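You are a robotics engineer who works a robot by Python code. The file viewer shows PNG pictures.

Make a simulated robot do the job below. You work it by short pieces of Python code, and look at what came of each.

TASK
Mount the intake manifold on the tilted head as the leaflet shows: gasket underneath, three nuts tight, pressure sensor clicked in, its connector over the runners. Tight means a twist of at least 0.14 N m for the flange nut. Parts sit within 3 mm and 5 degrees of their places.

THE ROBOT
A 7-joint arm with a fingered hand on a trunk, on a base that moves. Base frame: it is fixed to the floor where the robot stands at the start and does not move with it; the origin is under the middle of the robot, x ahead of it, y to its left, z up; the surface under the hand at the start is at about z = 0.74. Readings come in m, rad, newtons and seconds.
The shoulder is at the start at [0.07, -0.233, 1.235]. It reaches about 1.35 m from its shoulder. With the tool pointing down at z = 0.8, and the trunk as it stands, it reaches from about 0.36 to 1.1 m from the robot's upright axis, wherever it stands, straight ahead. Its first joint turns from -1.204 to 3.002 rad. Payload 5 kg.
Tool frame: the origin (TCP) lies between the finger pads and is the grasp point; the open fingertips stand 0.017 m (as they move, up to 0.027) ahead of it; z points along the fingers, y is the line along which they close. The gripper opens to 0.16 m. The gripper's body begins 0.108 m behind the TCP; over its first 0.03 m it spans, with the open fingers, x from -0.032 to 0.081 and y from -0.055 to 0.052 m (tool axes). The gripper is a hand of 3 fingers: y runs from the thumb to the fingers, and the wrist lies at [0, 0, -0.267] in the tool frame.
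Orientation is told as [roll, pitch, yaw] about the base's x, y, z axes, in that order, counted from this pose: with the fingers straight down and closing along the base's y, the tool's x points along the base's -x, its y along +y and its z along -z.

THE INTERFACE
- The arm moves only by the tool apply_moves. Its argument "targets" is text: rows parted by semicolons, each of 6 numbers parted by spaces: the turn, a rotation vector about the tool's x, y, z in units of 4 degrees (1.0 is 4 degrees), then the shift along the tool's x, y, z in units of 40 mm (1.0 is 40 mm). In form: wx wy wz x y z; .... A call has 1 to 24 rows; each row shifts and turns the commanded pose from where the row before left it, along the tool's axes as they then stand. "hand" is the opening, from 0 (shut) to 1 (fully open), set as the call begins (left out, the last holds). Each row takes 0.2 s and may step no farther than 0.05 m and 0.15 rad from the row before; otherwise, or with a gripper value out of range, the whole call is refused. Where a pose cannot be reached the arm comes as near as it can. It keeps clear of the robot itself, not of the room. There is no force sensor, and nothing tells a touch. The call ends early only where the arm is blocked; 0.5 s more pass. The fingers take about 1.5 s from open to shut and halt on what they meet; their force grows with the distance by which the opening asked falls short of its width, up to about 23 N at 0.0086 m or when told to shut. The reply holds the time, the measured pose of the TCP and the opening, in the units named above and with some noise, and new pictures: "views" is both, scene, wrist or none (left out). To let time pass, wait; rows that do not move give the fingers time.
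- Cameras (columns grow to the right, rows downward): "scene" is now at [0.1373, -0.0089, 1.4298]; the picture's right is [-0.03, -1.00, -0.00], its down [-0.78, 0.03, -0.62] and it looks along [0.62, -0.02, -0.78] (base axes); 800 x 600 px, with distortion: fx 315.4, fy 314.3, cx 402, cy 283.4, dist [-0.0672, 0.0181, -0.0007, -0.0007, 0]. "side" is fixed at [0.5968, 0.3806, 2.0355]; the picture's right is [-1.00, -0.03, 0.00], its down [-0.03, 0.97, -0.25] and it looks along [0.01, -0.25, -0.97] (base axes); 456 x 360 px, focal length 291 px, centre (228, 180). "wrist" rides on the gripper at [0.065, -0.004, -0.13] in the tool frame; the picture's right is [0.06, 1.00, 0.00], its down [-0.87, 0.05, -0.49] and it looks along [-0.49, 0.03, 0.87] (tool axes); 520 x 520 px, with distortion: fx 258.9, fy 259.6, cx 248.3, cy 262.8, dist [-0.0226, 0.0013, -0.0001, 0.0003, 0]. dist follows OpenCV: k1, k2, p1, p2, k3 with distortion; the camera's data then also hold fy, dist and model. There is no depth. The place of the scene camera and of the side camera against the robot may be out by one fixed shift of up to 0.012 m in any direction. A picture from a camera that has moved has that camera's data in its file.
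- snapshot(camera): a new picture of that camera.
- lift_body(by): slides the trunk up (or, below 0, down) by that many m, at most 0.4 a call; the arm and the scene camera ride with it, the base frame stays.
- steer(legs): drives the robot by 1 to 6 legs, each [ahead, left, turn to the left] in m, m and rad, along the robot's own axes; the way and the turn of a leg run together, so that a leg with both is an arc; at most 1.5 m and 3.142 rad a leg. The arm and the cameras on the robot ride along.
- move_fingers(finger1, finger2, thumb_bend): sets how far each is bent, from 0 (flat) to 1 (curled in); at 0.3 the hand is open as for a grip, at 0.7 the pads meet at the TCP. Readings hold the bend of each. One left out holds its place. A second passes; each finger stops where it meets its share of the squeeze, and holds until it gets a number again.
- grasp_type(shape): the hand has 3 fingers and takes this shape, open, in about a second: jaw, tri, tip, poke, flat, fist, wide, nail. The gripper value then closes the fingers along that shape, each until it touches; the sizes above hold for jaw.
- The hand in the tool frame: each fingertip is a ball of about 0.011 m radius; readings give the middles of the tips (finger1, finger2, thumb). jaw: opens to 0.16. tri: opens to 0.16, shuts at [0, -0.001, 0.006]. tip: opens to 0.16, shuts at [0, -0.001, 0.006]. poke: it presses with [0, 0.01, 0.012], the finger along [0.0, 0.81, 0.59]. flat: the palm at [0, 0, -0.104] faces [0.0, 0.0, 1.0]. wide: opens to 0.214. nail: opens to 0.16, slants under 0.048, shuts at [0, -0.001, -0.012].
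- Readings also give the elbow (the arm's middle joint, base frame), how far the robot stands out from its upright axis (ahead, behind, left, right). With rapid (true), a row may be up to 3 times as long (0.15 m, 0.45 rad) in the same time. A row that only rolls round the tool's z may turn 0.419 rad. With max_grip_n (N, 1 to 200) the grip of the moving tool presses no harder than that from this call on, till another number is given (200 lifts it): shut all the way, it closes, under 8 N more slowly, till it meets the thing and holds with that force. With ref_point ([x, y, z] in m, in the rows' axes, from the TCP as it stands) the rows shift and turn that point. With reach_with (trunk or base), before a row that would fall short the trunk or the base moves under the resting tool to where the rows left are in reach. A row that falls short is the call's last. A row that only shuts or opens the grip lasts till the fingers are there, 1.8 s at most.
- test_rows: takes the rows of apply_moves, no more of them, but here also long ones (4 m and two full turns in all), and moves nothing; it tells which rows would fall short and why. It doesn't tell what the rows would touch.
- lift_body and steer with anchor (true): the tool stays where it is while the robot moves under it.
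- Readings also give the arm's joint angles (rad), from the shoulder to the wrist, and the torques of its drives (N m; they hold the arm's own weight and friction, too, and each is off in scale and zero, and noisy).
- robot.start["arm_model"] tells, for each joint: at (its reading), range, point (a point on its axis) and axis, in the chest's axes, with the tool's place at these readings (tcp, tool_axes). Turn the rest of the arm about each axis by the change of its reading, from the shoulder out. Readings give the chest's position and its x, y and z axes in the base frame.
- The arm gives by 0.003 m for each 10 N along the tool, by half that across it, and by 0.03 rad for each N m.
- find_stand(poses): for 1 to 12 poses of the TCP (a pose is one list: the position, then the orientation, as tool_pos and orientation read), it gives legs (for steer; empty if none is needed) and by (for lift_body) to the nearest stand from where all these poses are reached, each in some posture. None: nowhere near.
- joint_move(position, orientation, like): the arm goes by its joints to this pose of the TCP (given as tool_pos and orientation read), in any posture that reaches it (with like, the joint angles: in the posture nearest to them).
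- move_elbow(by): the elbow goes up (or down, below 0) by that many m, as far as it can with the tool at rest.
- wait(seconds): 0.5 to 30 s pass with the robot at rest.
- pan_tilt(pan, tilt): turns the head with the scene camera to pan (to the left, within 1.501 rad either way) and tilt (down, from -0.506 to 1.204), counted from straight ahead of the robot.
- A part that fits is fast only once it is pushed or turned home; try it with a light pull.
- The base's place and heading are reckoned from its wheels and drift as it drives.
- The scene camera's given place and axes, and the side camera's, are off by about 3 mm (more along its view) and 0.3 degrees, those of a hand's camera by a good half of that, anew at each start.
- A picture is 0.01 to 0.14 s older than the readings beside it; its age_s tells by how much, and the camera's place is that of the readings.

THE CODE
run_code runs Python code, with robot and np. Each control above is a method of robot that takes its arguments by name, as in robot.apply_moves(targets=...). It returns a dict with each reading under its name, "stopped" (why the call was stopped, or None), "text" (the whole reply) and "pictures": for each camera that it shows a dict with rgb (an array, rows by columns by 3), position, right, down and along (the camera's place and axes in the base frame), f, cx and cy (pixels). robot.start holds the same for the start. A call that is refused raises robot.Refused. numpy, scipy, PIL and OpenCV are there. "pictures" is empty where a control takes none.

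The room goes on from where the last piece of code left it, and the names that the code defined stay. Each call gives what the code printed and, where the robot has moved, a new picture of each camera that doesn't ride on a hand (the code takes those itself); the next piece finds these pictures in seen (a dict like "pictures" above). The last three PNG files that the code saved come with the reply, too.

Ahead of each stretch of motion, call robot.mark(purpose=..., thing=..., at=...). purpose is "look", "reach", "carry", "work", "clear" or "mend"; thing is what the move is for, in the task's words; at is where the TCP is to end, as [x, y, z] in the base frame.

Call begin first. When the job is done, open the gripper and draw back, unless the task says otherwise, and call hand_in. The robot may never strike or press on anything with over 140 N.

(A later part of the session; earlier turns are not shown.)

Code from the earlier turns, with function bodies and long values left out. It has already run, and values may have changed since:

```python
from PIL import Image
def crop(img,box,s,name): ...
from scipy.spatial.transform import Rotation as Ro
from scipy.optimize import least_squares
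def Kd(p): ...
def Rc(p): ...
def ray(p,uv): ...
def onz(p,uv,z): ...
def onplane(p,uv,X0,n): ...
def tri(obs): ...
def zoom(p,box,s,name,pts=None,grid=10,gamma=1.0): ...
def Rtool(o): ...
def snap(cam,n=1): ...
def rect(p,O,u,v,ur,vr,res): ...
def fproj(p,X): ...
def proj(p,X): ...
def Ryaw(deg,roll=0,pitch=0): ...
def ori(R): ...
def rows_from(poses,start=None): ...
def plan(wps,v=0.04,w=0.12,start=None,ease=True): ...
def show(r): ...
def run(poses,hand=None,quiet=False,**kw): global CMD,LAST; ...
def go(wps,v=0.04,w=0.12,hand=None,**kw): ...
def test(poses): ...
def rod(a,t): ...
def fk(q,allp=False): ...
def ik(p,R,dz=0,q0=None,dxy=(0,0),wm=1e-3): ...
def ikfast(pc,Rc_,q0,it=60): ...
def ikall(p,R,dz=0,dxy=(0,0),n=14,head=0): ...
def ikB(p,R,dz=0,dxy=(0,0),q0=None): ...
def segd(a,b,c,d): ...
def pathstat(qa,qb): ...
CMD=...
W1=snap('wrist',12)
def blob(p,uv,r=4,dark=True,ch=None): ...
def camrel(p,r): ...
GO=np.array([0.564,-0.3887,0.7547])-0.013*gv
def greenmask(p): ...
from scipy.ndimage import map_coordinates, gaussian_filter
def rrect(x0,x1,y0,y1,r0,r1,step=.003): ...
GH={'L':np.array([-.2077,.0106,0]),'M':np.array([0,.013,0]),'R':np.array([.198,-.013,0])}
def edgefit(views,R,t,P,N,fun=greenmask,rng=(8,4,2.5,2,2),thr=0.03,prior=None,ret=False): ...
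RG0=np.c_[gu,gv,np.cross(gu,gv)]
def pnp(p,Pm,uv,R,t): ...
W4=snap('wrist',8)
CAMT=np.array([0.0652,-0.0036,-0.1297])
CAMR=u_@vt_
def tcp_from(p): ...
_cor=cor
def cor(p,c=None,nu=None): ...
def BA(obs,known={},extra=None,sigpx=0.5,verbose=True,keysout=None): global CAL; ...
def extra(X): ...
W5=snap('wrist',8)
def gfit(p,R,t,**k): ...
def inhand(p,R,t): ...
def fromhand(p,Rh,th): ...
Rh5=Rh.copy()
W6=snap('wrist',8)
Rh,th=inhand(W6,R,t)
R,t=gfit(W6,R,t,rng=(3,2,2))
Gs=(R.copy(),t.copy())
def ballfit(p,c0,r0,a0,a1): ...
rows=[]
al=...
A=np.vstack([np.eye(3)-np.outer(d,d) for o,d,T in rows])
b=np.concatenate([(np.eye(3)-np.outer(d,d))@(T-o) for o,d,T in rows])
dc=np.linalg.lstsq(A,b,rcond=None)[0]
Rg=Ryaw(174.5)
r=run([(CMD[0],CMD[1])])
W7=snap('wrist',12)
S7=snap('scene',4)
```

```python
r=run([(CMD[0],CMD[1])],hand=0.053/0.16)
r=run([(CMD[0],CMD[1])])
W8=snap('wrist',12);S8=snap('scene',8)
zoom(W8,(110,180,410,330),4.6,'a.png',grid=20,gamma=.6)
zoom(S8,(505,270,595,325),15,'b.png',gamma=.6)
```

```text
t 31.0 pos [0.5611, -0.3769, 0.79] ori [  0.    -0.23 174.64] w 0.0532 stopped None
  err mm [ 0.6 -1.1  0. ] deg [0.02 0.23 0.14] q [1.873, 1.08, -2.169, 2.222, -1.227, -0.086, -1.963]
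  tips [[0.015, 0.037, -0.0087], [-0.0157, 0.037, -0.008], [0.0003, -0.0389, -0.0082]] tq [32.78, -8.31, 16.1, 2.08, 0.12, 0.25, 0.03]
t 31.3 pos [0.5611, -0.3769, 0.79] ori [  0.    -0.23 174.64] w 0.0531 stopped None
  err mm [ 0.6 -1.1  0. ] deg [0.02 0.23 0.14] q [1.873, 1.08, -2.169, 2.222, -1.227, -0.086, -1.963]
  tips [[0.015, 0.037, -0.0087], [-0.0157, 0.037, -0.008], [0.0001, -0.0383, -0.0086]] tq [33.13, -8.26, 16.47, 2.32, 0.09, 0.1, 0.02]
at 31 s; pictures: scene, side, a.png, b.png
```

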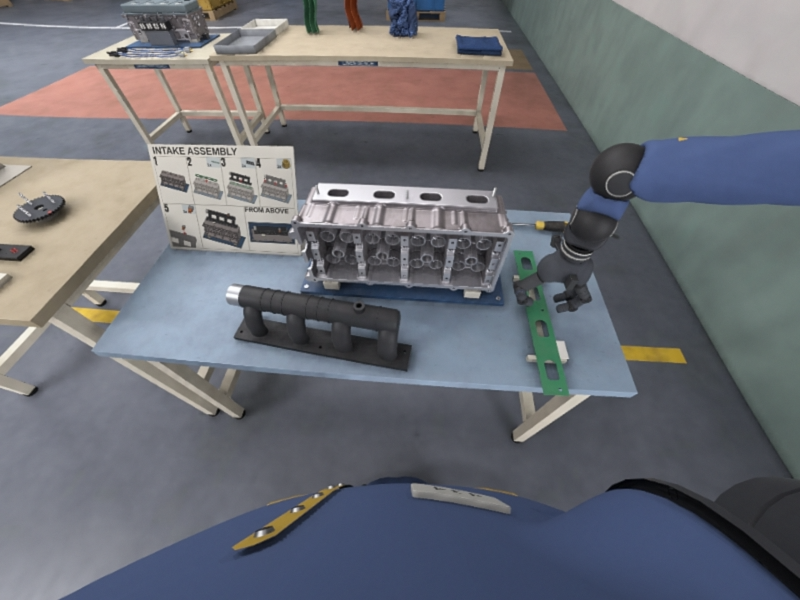

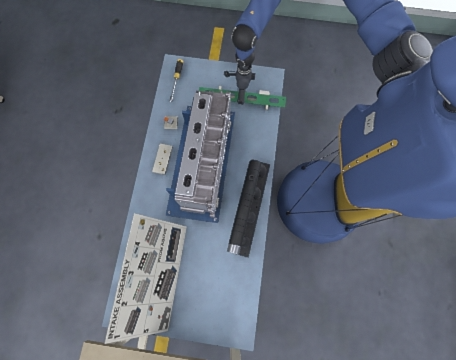

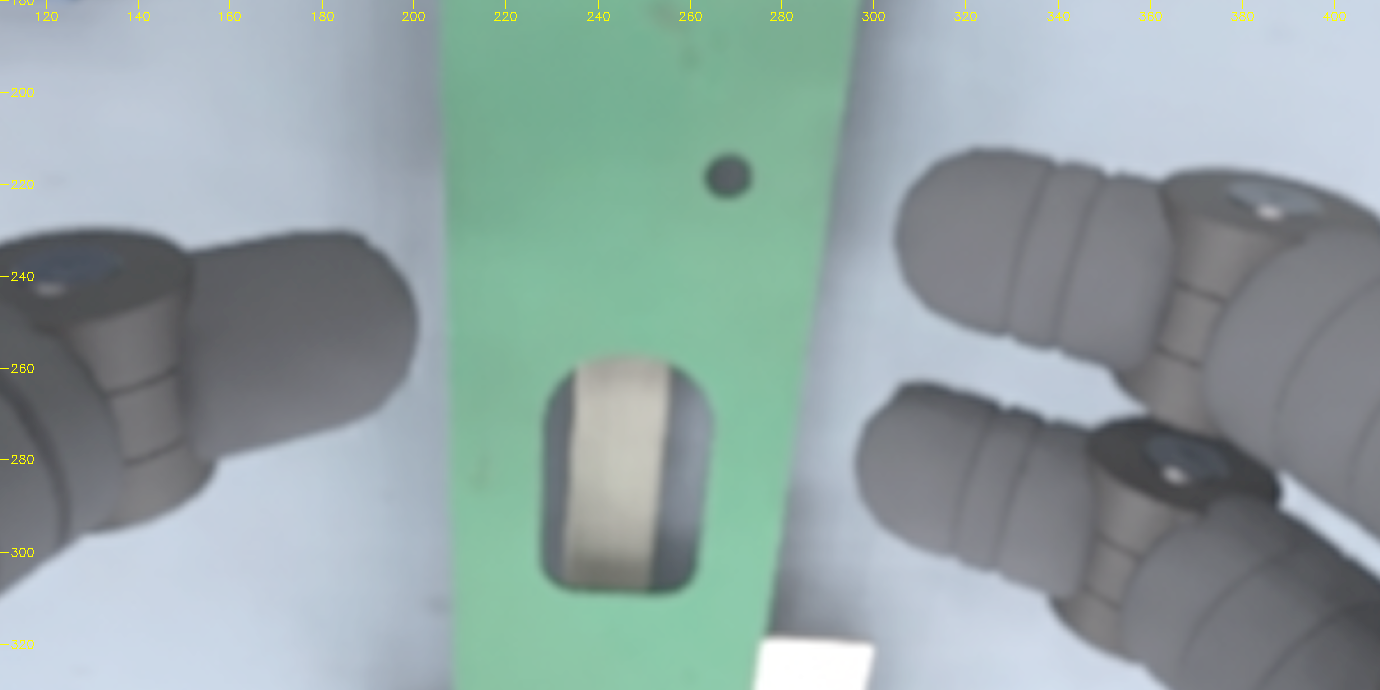

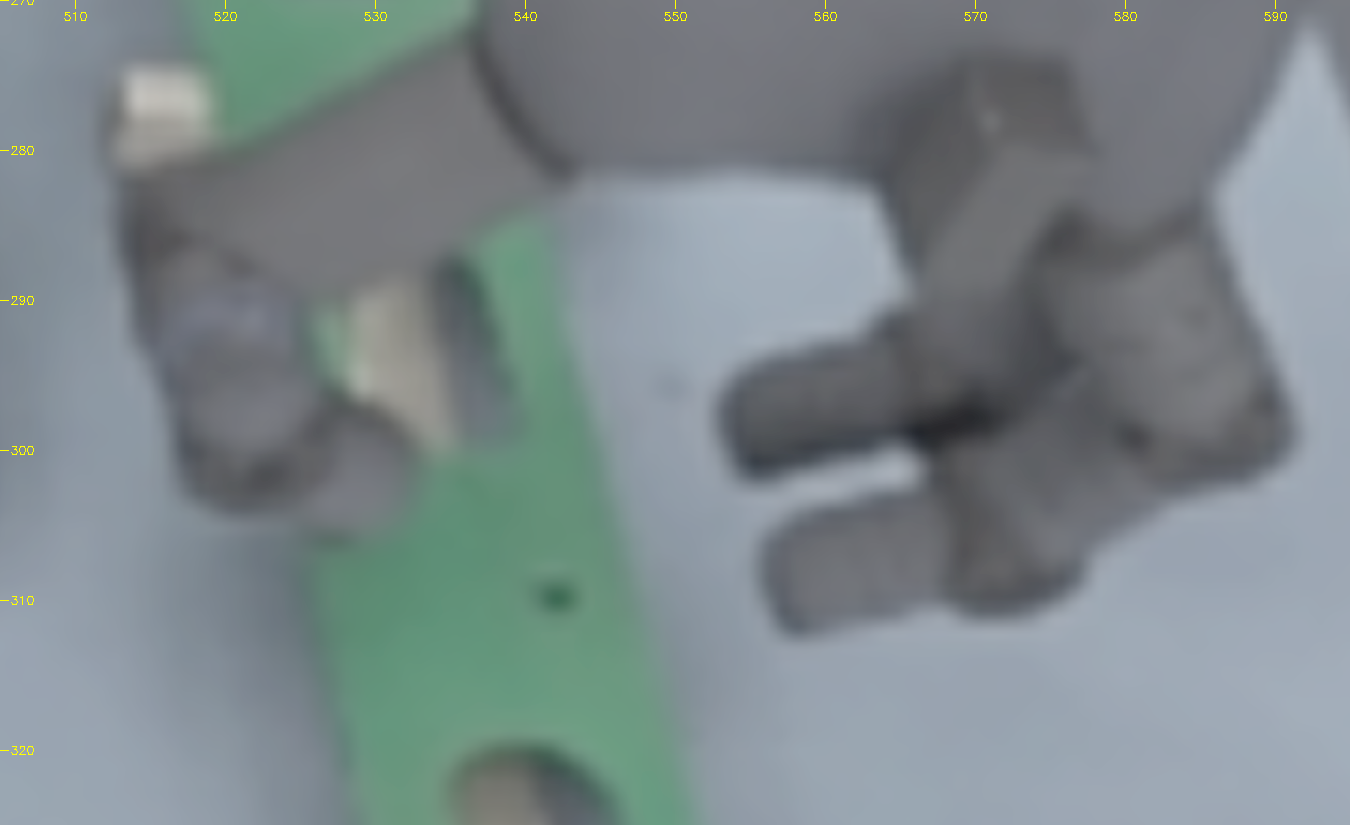

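```python
print(tcp_from(W8)[0],CMD[0]);R,t=gfit(W8,*Gs,rng=(3,2,2))
r=go([([0.5605,-0.3760,0.762],Rg)],v=0.012,hand=0.045/0.16)
W9=snap('wrist',8);print(tcp_from(W9)[0]);R,t=gfit(W9,*Gs,rng=(3,2,2));print(inhand(W9,R,t)[1])
zoom(W9,(110,180,410,330),4.6,'a.png',grid=20,gamma=.6)
```

```text
[ 0.561  -0.3762  0.7899] [ 0.5605 -0.3758  0.79  ]
n [356] med 0.256
gasket [ 0.5664 -0.3762  0.7556] [ 0.358  -0.3496  0.8416]
t 32.5 pos [0.5601, -0.3754, 0.7614] ori [  0.11  -0.23 174.52] w 0.0434 stopped None
  err mm [-0.4  0.6 -0.6] deg [-0.09  0.24  0.02] q [1.82, 1.07, -2.176, 2.199, -1.192, -0.126, -1.977]
  tips [[0.0149, 0.0328, -0.0122], [-0.0154, 0.0331, -0.0126], [0.0, -0.034, -0.0132]] tq [33.84, -6.16, 16.61, 2.84, 0.15, 0.0, 0.08]
[ 0.5602 -0.3755  0.7621]
n [313] med 0.291
gasket [ 0.5651 -0.3761  0.7565] [ 0.5191 -0.4551  0.8406]
[0.005  0.0002 0.0055]
at 33 s; pictures: scene, side, a.png
```

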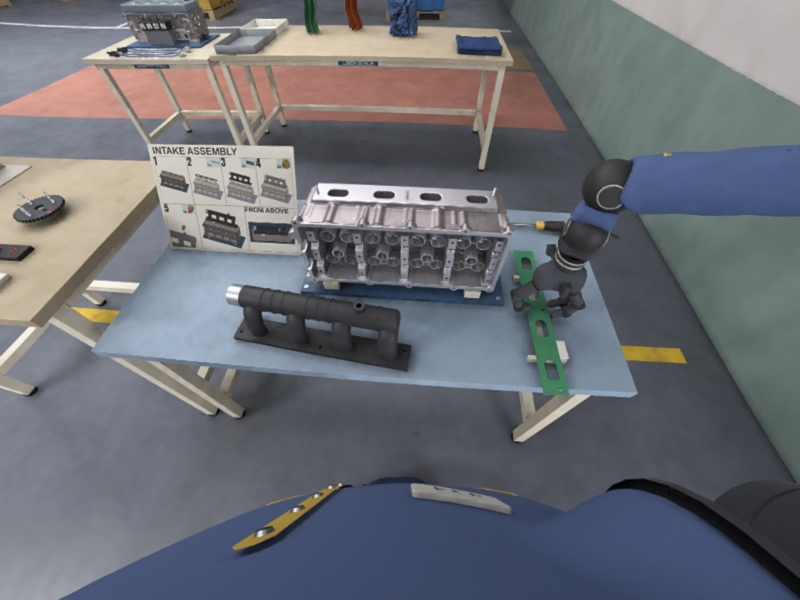

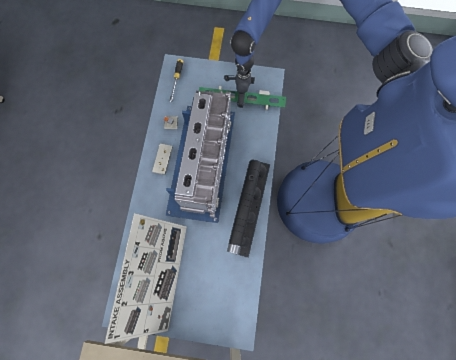

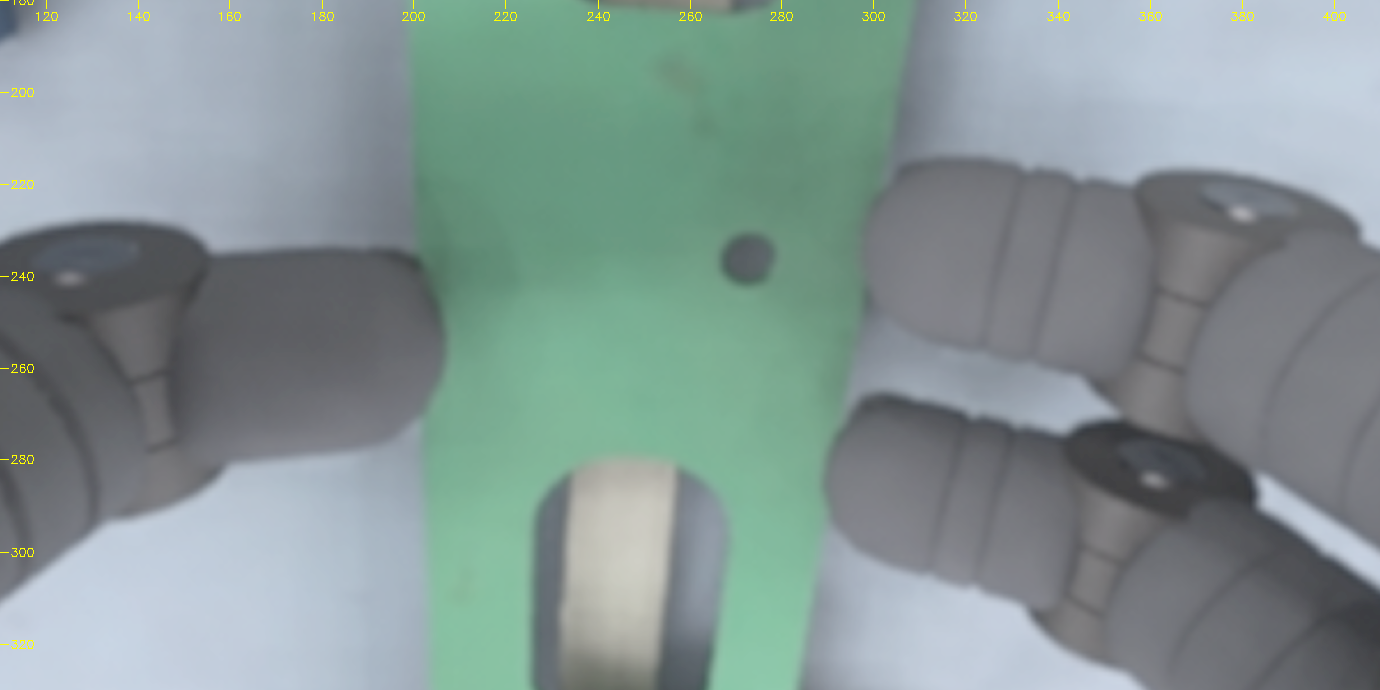

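```python
r=run([(CMD[0],CMD[1])],hand=0.052/0.16,quiet=True)
r=go([(CMD[0]+[0,0,-0.0082],Rg)],v=0.005)
r=run([(CMD[0],CMD[1])],hand=0.028/0.16,max_grip_n=7)
W10=snap('wrist',8);print(tcp_from(W10)[0]);R,t=gfit(W10,*Gs,rng=(6,3,2,2));Rh,th=inhand(W10,R,t);Rh5=Rh.copy();print(th)
zoom(W10,(110,180,410,330),4.6,'a.png',grid=20,gamma=.6)
```

```text
t 33.9 pos [0.5596, -0.3744, 0.7544] ori [  0.    -0.23 174.52] w 0.0507 stopped None
  err mm [-0.9  1.6  0.6] deg [0.02 0.23 0.02] q [1.824, 1.063, -2.197, 2.196, -1.173, -0.133, -1.979]
  tips [[0.0156, 0.0376, -0.0085], [-0.0148, 0.0369, -0.0087], [0.0002, -0.0378, -0.0091]] tq [33.26, -6.15, 16.15, 3.03, 0.18, 0.07, -0.02]
t 34.6 pos [0.5592, -0.3753, 0.7558] ori [  0.11  -0.23 174.52] w 0.0503 stopped None
  err mm [-1.3  0.7  2. ] deg [-0.09  0.24  0.02] q [1.824, 1.063, -2.197, 2.196, -1.175, -0.133, -1.979]
  tips [[0.0155, 0.0341, -0.0105], [-0.0147, 0.0329, -0.0105], [-0.0002, -0.0347, -0.0119]] tq [32.32, -6.81, 14.74, 3.03, 0.09, 0.03, 0.1]
[ 0.5591 -0.3756  0.7553]
n [289] med 0.296
gasket [ 0.5642 -0.3765  0.7565] [-0.5791 -0.3812  0.7502]
[ 0.0052  0.0004 -0.0013]
at 35 s; pictures: scene, side, a.png
```

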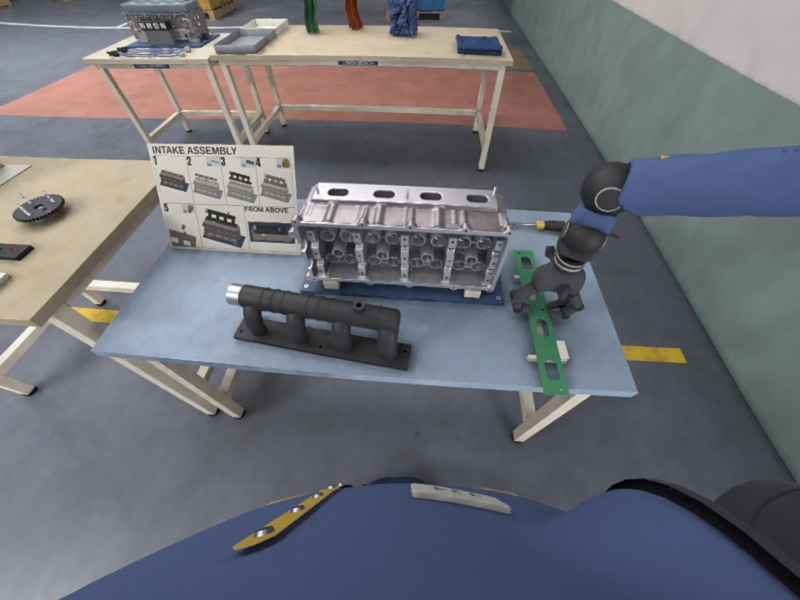

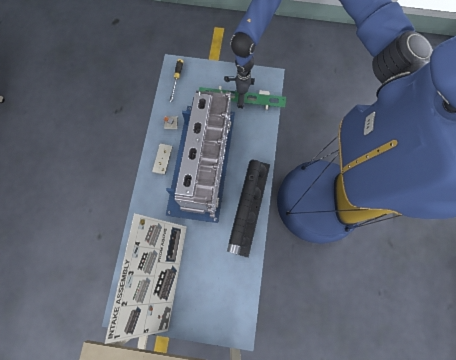

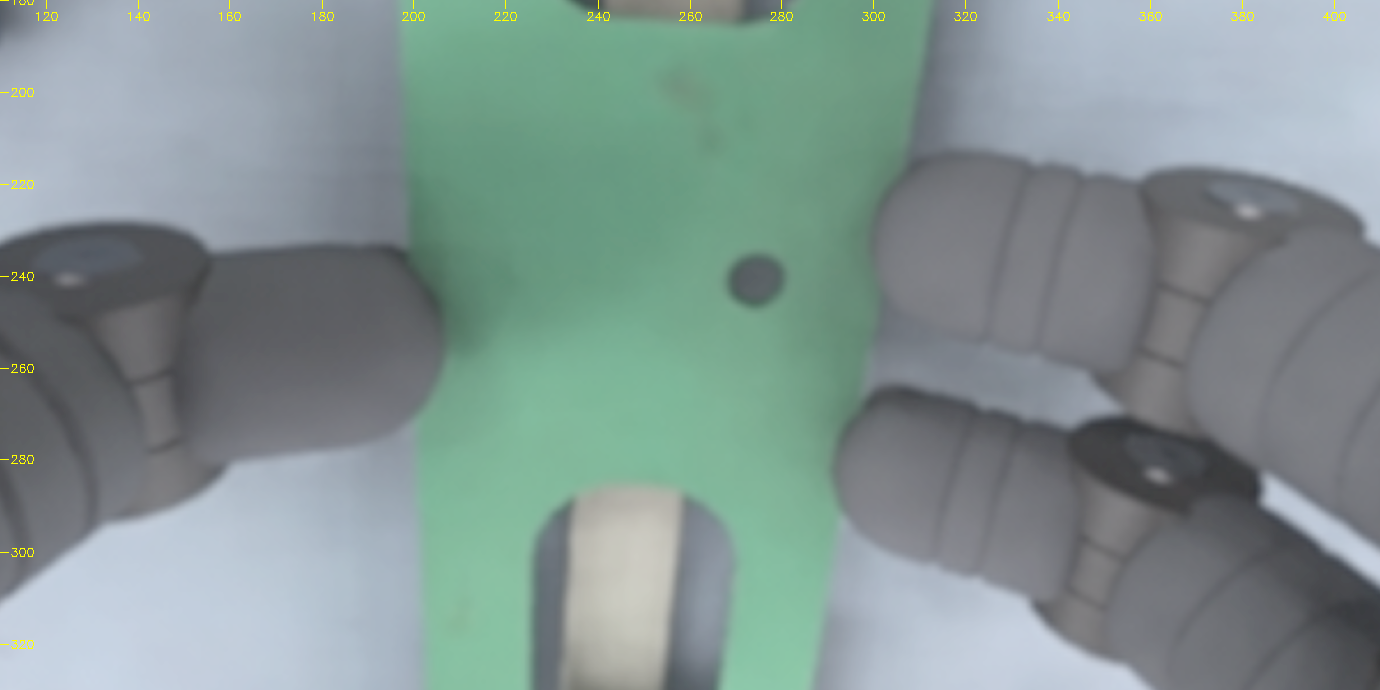

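```python
r=run([(CMD[0]+[0,0,0.0005*i],Rg) for i in range(1,5)],hand=0.0,max_grip_n=12)
W11=snap('wrist',8);R,t=gfit(W11,*fromhand(W11,Rh,th),rng=(6,3,2,2));Rh,th=inhand(W11,R,t);print(th,np.degrees(Ro.from_matrix(Rh@Rh5.T).as_rotvec()))
zoom(W11,(110,180,410,330),4.6,'a.png',grid=20,gamma=.6)
```

```text
t 35.9 pos [0.559, -0.3756, 0.7563] ori [  0.11  -0.23 174.52] w 0.0425 stopped None
  err mm [-1.5  0.4  0.5] deg [-0.09  0.24  0.02] q [1.826, 1.065, -2.196, 2.196, -1.176, -0.131, -1.977]
  tips [[0.0147, 0.0331, -0.01], [-0.0151, 0.0337, -0.0105], [-0.0001, -0.0339, -0.0135]] tq [33.56, -7.4, 16.35, 2.61, 0.09, 0.17, 0.11]
n [287] med 0.27
gasket [ 0.5639 -0.3775  0.7569] [-0.1002 -0.2619  0.8828]
[ 0.0052  0.0012 -0.0012] [ 0.4521 -0.1528 -0.1381]
at 36 s; pictures: scene, side, a.png
```

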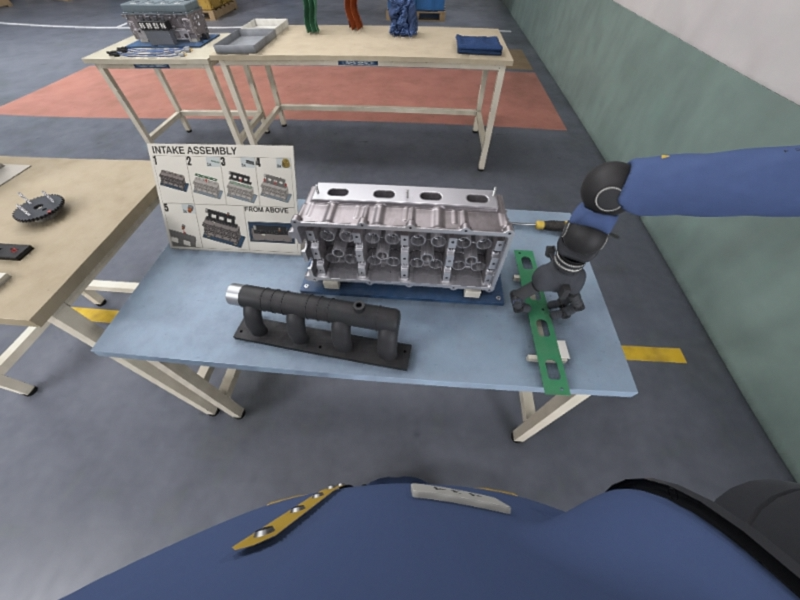

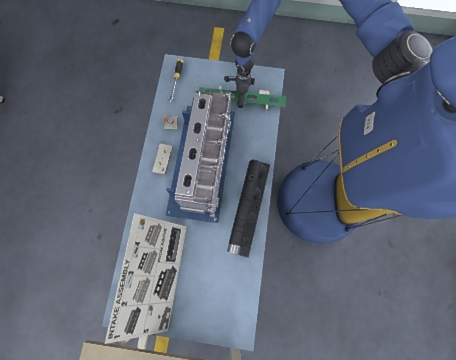

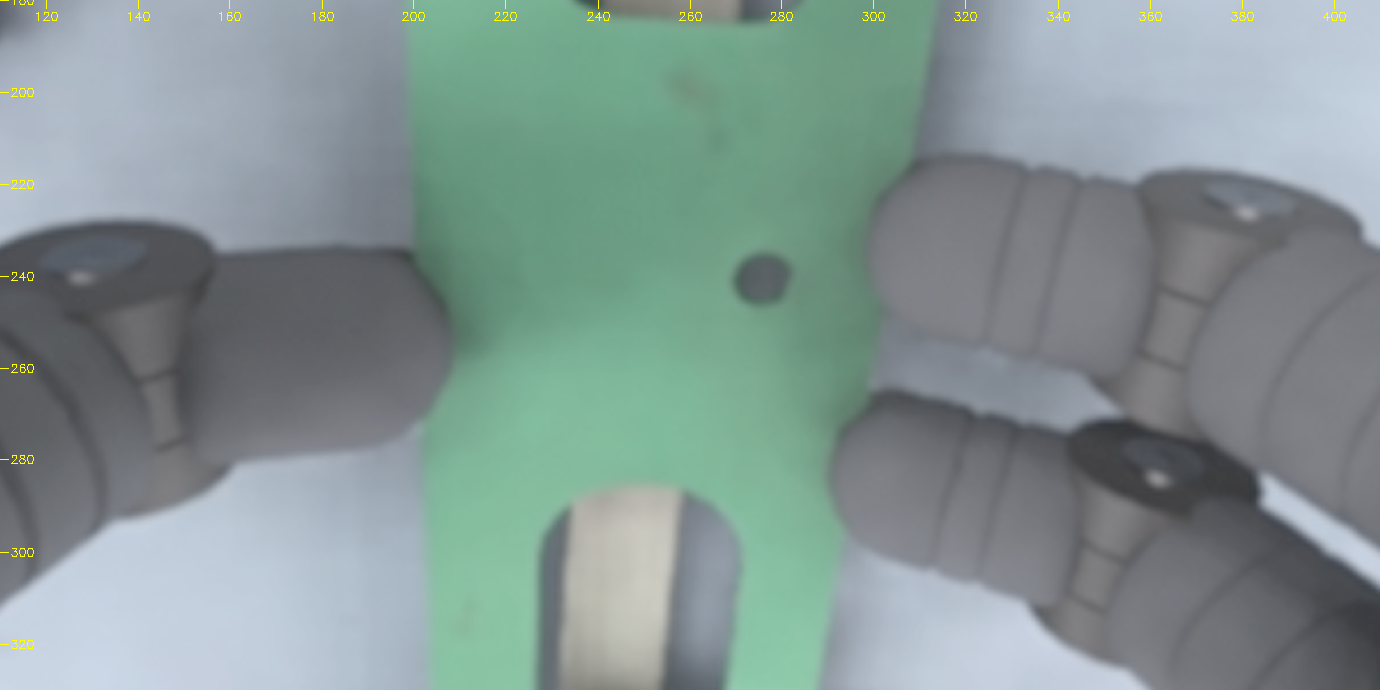

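```python
robot.mark(purpose='carry',thing='gasket',at=[0.742,-0.044,1.0])
r=run([(CMD[0]+[0,0,z],Rg) for z in (.002,.006,.012,.019,.025)])
W12=snap('wrist',8);R,t=gfit(W12,*fromhand(W12,Rh,th),rng=(8,4,2,2));Rh,th=inhand(W12,R,t);print(th,np.degrees(Ro.from_matrix(Rh@Rh5.T).as_rotvec()))
zoom(W12,(0,0,520,520),2,'a.png',grid=40)
```

```text
t 37.2 pos [0.5601, -0.3754, 0.7803] ori [  0.    -0.23 174.64] w 0.0402 stopped None
  err mm [-0.4  0.6 -0.5] deg [0.02 0.23 0.14] q [1.861, 1.077, -2.175, 2.217, -1.215, -0.098, -1.967]
  tips [[0.0152, 0.0307, -0.0117], [-0.0145, 0.0309, -0.0124], [0.0003, -0.0328, -0.0139]] tq [34.15, -7.68, 16.99, 2.06, 0.08, 0.2, 0.09]
n [289] med 0.267
gasket [ 0.5655 -0.3756  0.7808] [ 0.5223 -0.0937  0.9584]
[ 0.0056 -0.0006 -0.0006] [ 0.9627 -0.3867 -0.1263]
at 37 s; pictures: scene, side, a.png
```

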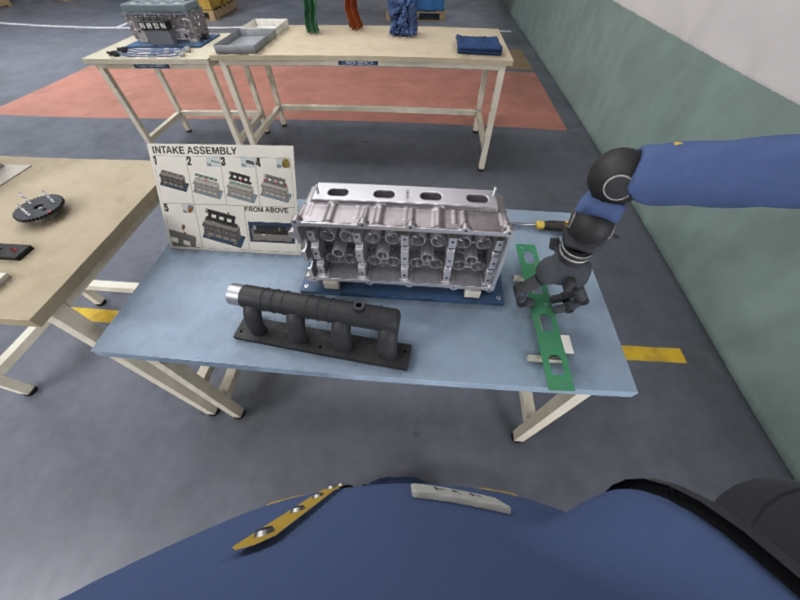

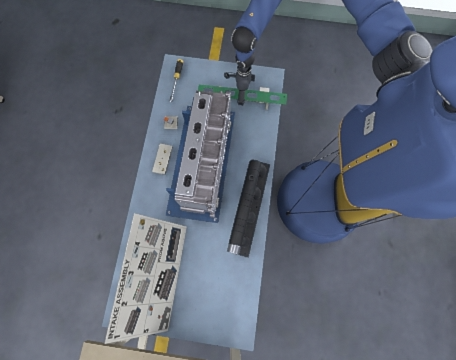

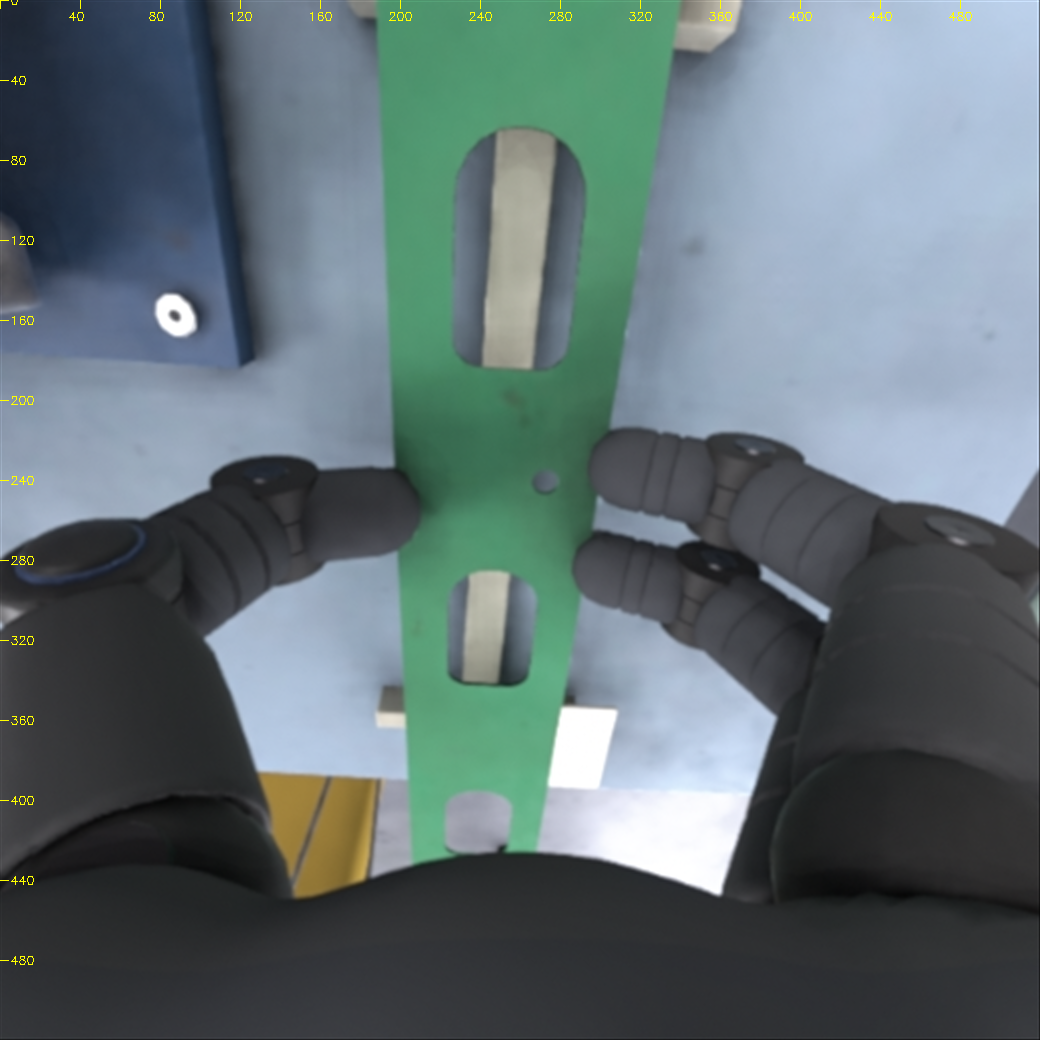

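```python
RH=Ryaw(83.5)
ps=plan([([0.562,-0.376,0.93],Rg),([0.575,-0.365,1.04],Ryaw(168)),([0.62,-0.29,1.065],Ryaw(125)),([0.655,-0.20,1.065],RH)],v=0.035,w=0.1)
print(len(ps));r=test(ps[:24])
if 'would fall short' not in r: run(ps)
W13=snap('wrist',16);R,t=gfit(W13,*fromhand(W13,Rh,th),rng=(8,4,2,2));Rh,th=inhand(W13,R,t);print(th,np.degrees(Ro.from_matrix(Rh@Rh5.T).as_rotvec()))
S13=snap('scene',8);D13=snap('side',8)
zoom(W13,(0,0,520,520),2,'a.png',grid=40)
```

```text
24
every row is in reach
fingertips at the last pose, as now bent (base frame): [[0.622, -0.211, 1.077], [0.626, -0.181, 1.077], [0.688, -0.204, 1.078]]
t 42.5 pos [0.6555, -0.2006, 1.0666] ori [ 0.17 -0.06 83.54] w 0.0 stopped None
  err mm [ 0.5 -0.6  1.6] deg [0.08 0.16 0.04] q [2.264, 0.682, -2.066, 2.082, -1.288, 0.44, -0.129]
  tips [[0.0153, 0.0039, -0.0125], [-0.0156, 0.0034, -0.0126], [0.0002, -0.0086, -0.0151]] tq [39.77, -9.68, 16.84, -6.11, 0.02, 0.28, 0.11]
n [1] med 0.0
gasket [ 0.6551 -0.2069  1.0669] [  0.1465  -0.4105 -90.1815]
[ 0.0056  0.0001 -0.0007] [ 0.9388 -0.2981  0.2265]
at 44 s; pictures: scene, side, a.png
```

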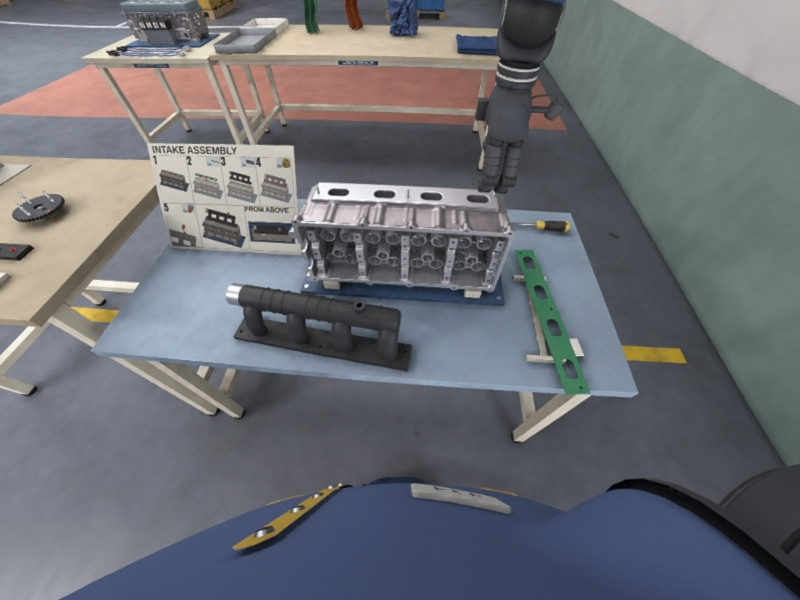

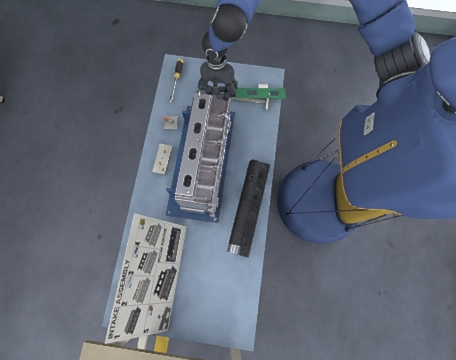

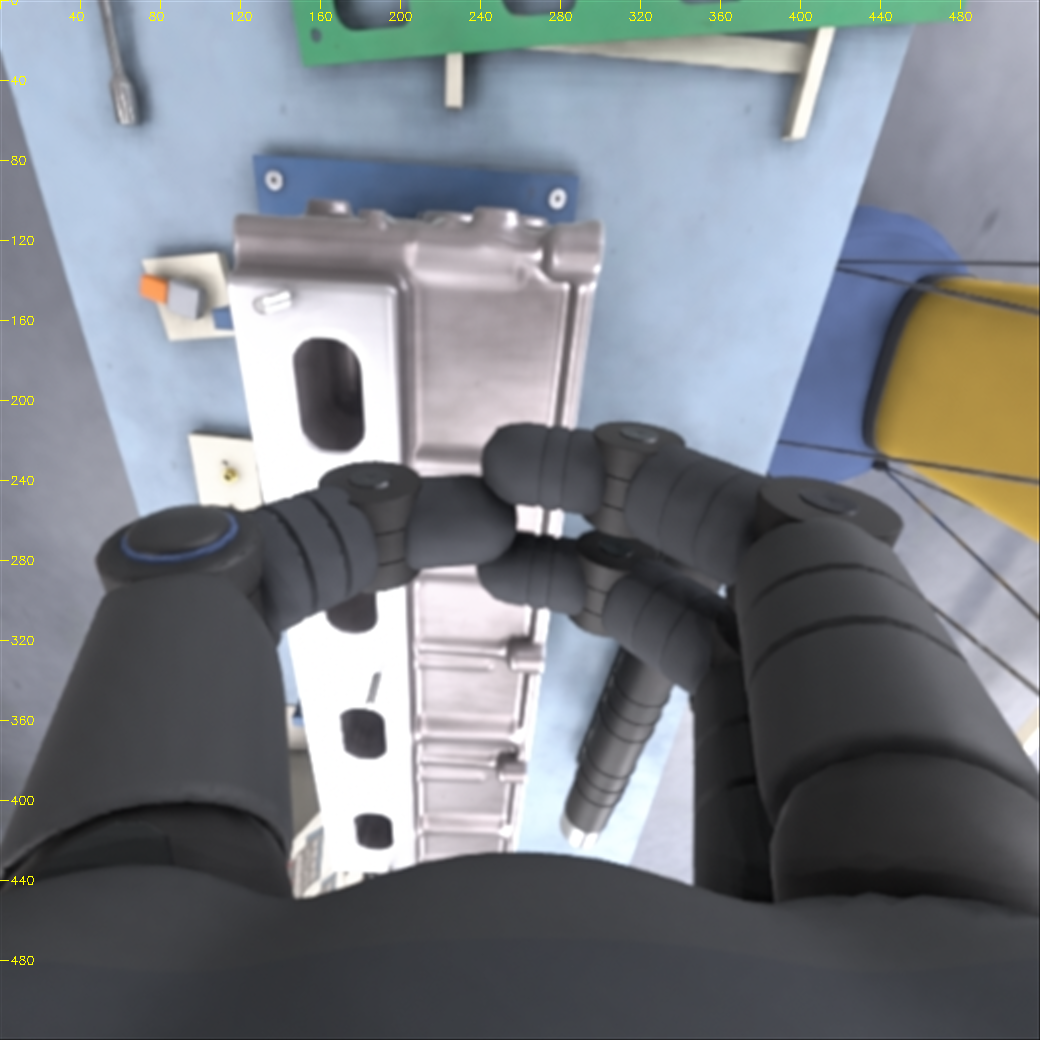

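```python
zoom(W13,(60,110,220,250),8,'a.png',gamma=2.0)
zoom(W13,(140,290,240,440),8,'b.png',gamma=2.0)
zoom(S13,(495,240,605,405),7,'c.png')
```

```text
at 44 s; pictures: a.png, b.png, c.png
```

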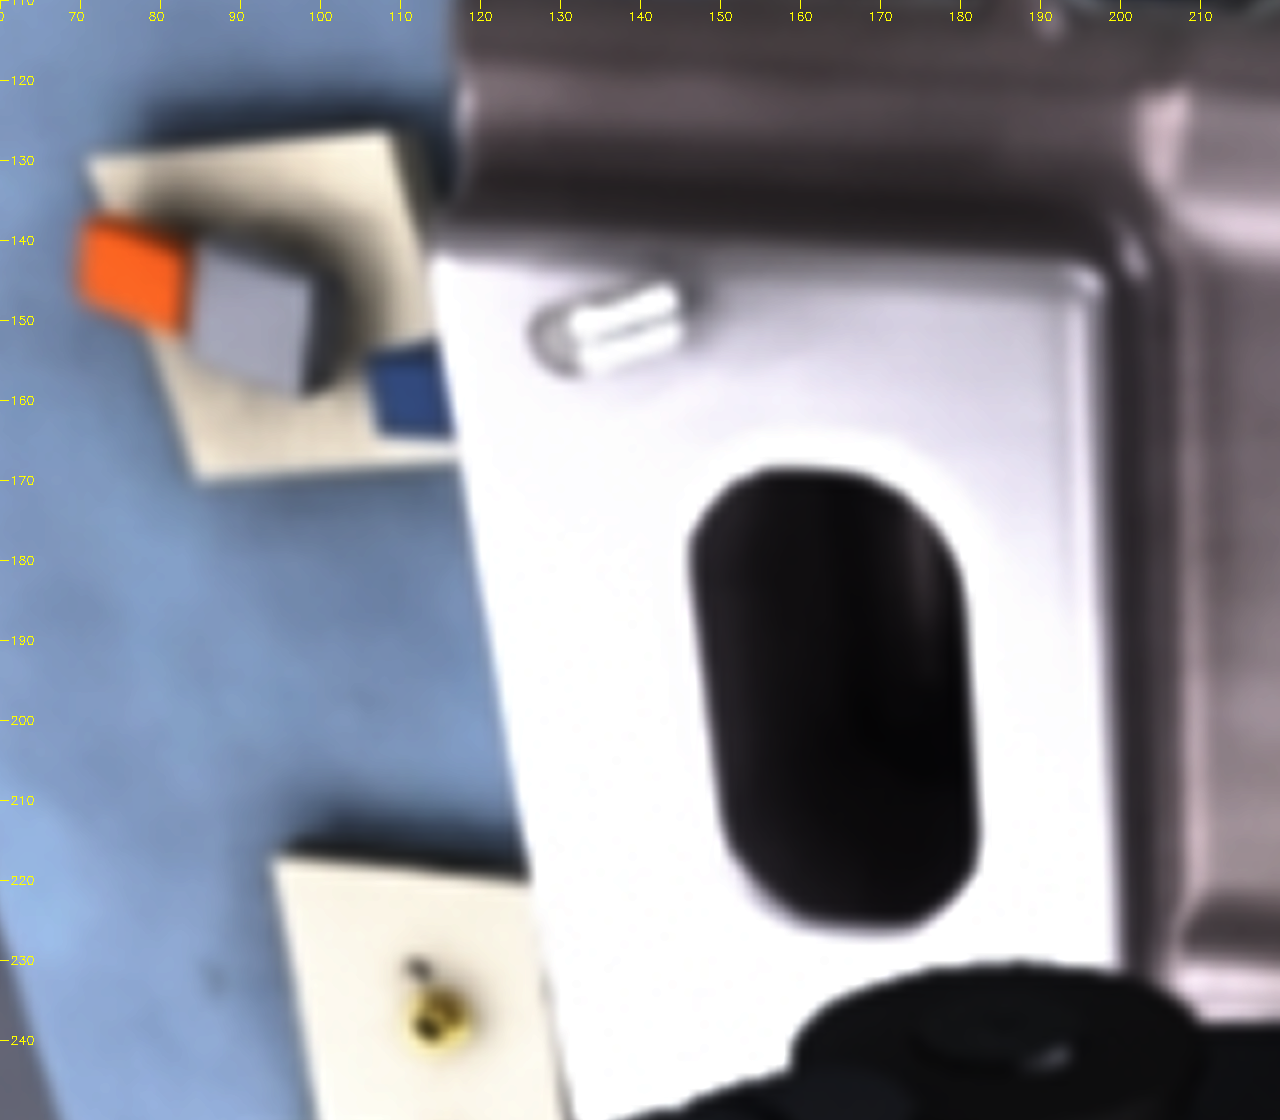

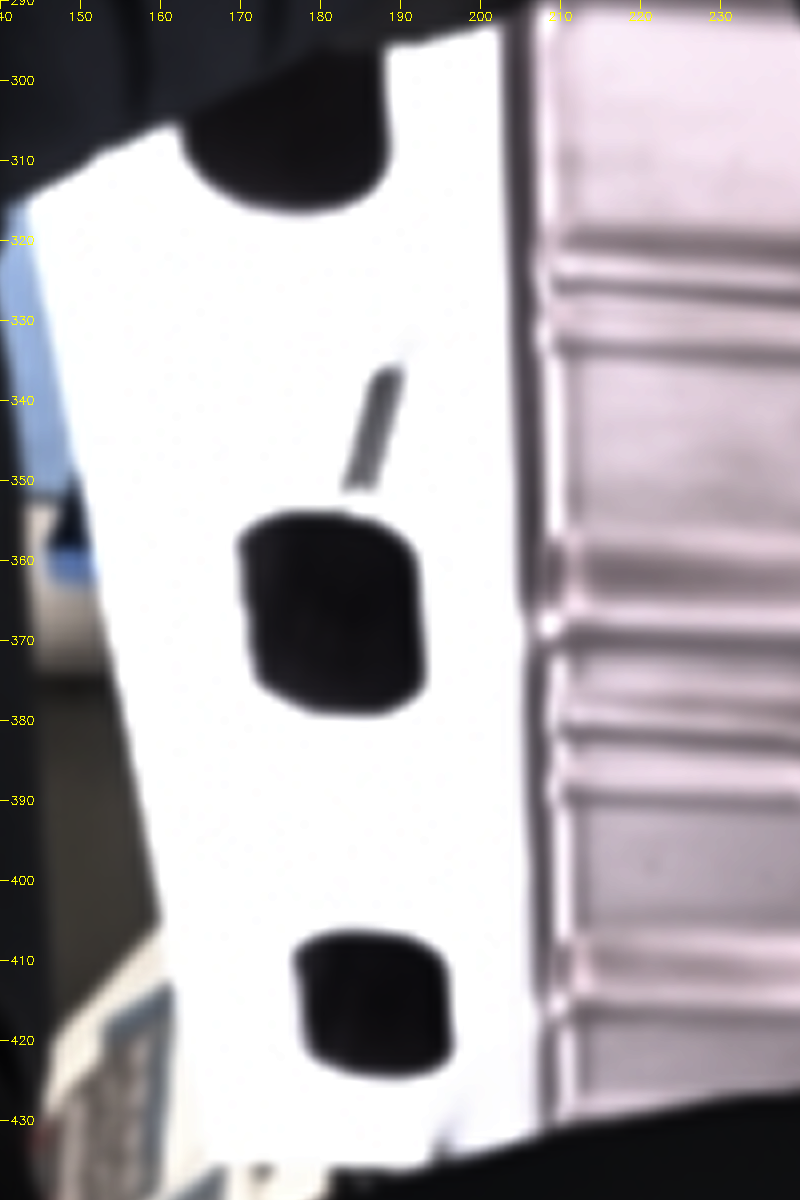

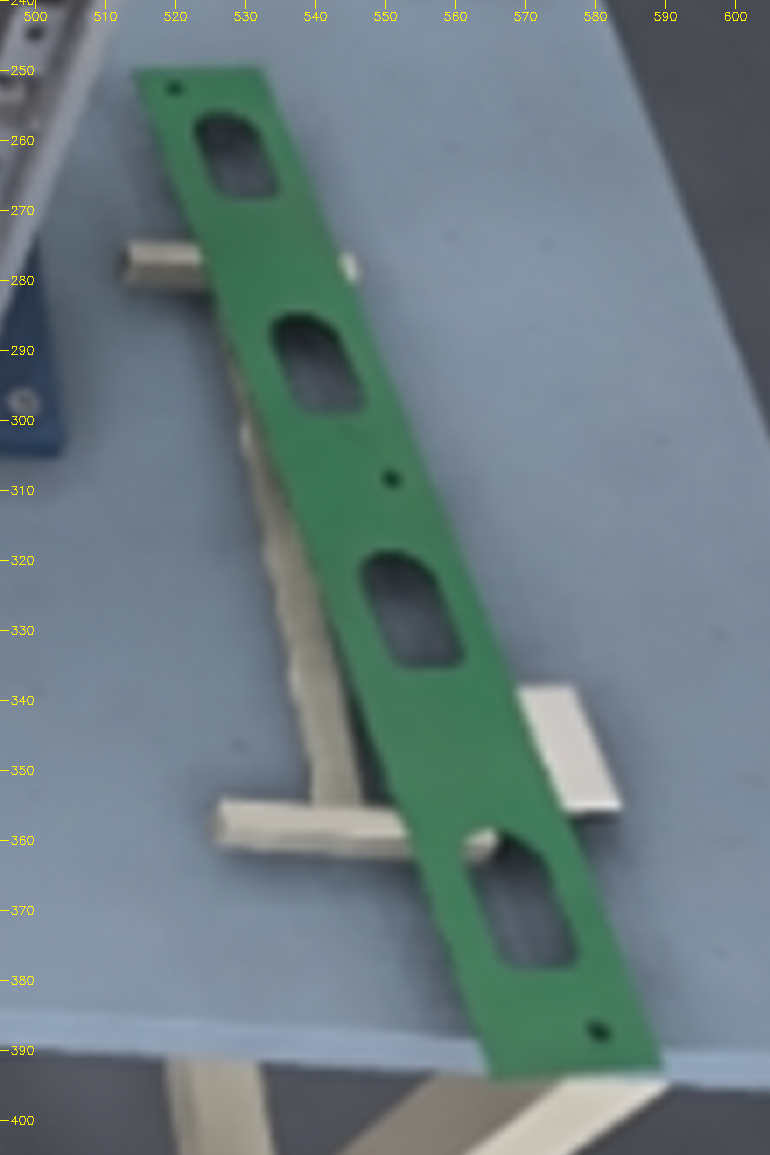

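```python
a=[np.hstack([zoom(p,(175,220,225,290),7,None,gamma=.55),zoom(p,(275,205,335,275),7,None,gamma=.55),zoom(p,(270,250,330,320),7,None,gamma=.55)]) for p in (W9,W11,W12)]
Image.fromarray(np.vstack(a)).save('a.png')
zoom(W13,(190,200,330,310),9,'b.png',gamma=.5)
zoom(S13,(465,130,535,200),14,'c.png',gamma=.5)
```

```text
at 44 s; pictures: a.png, b.png, c.png
```

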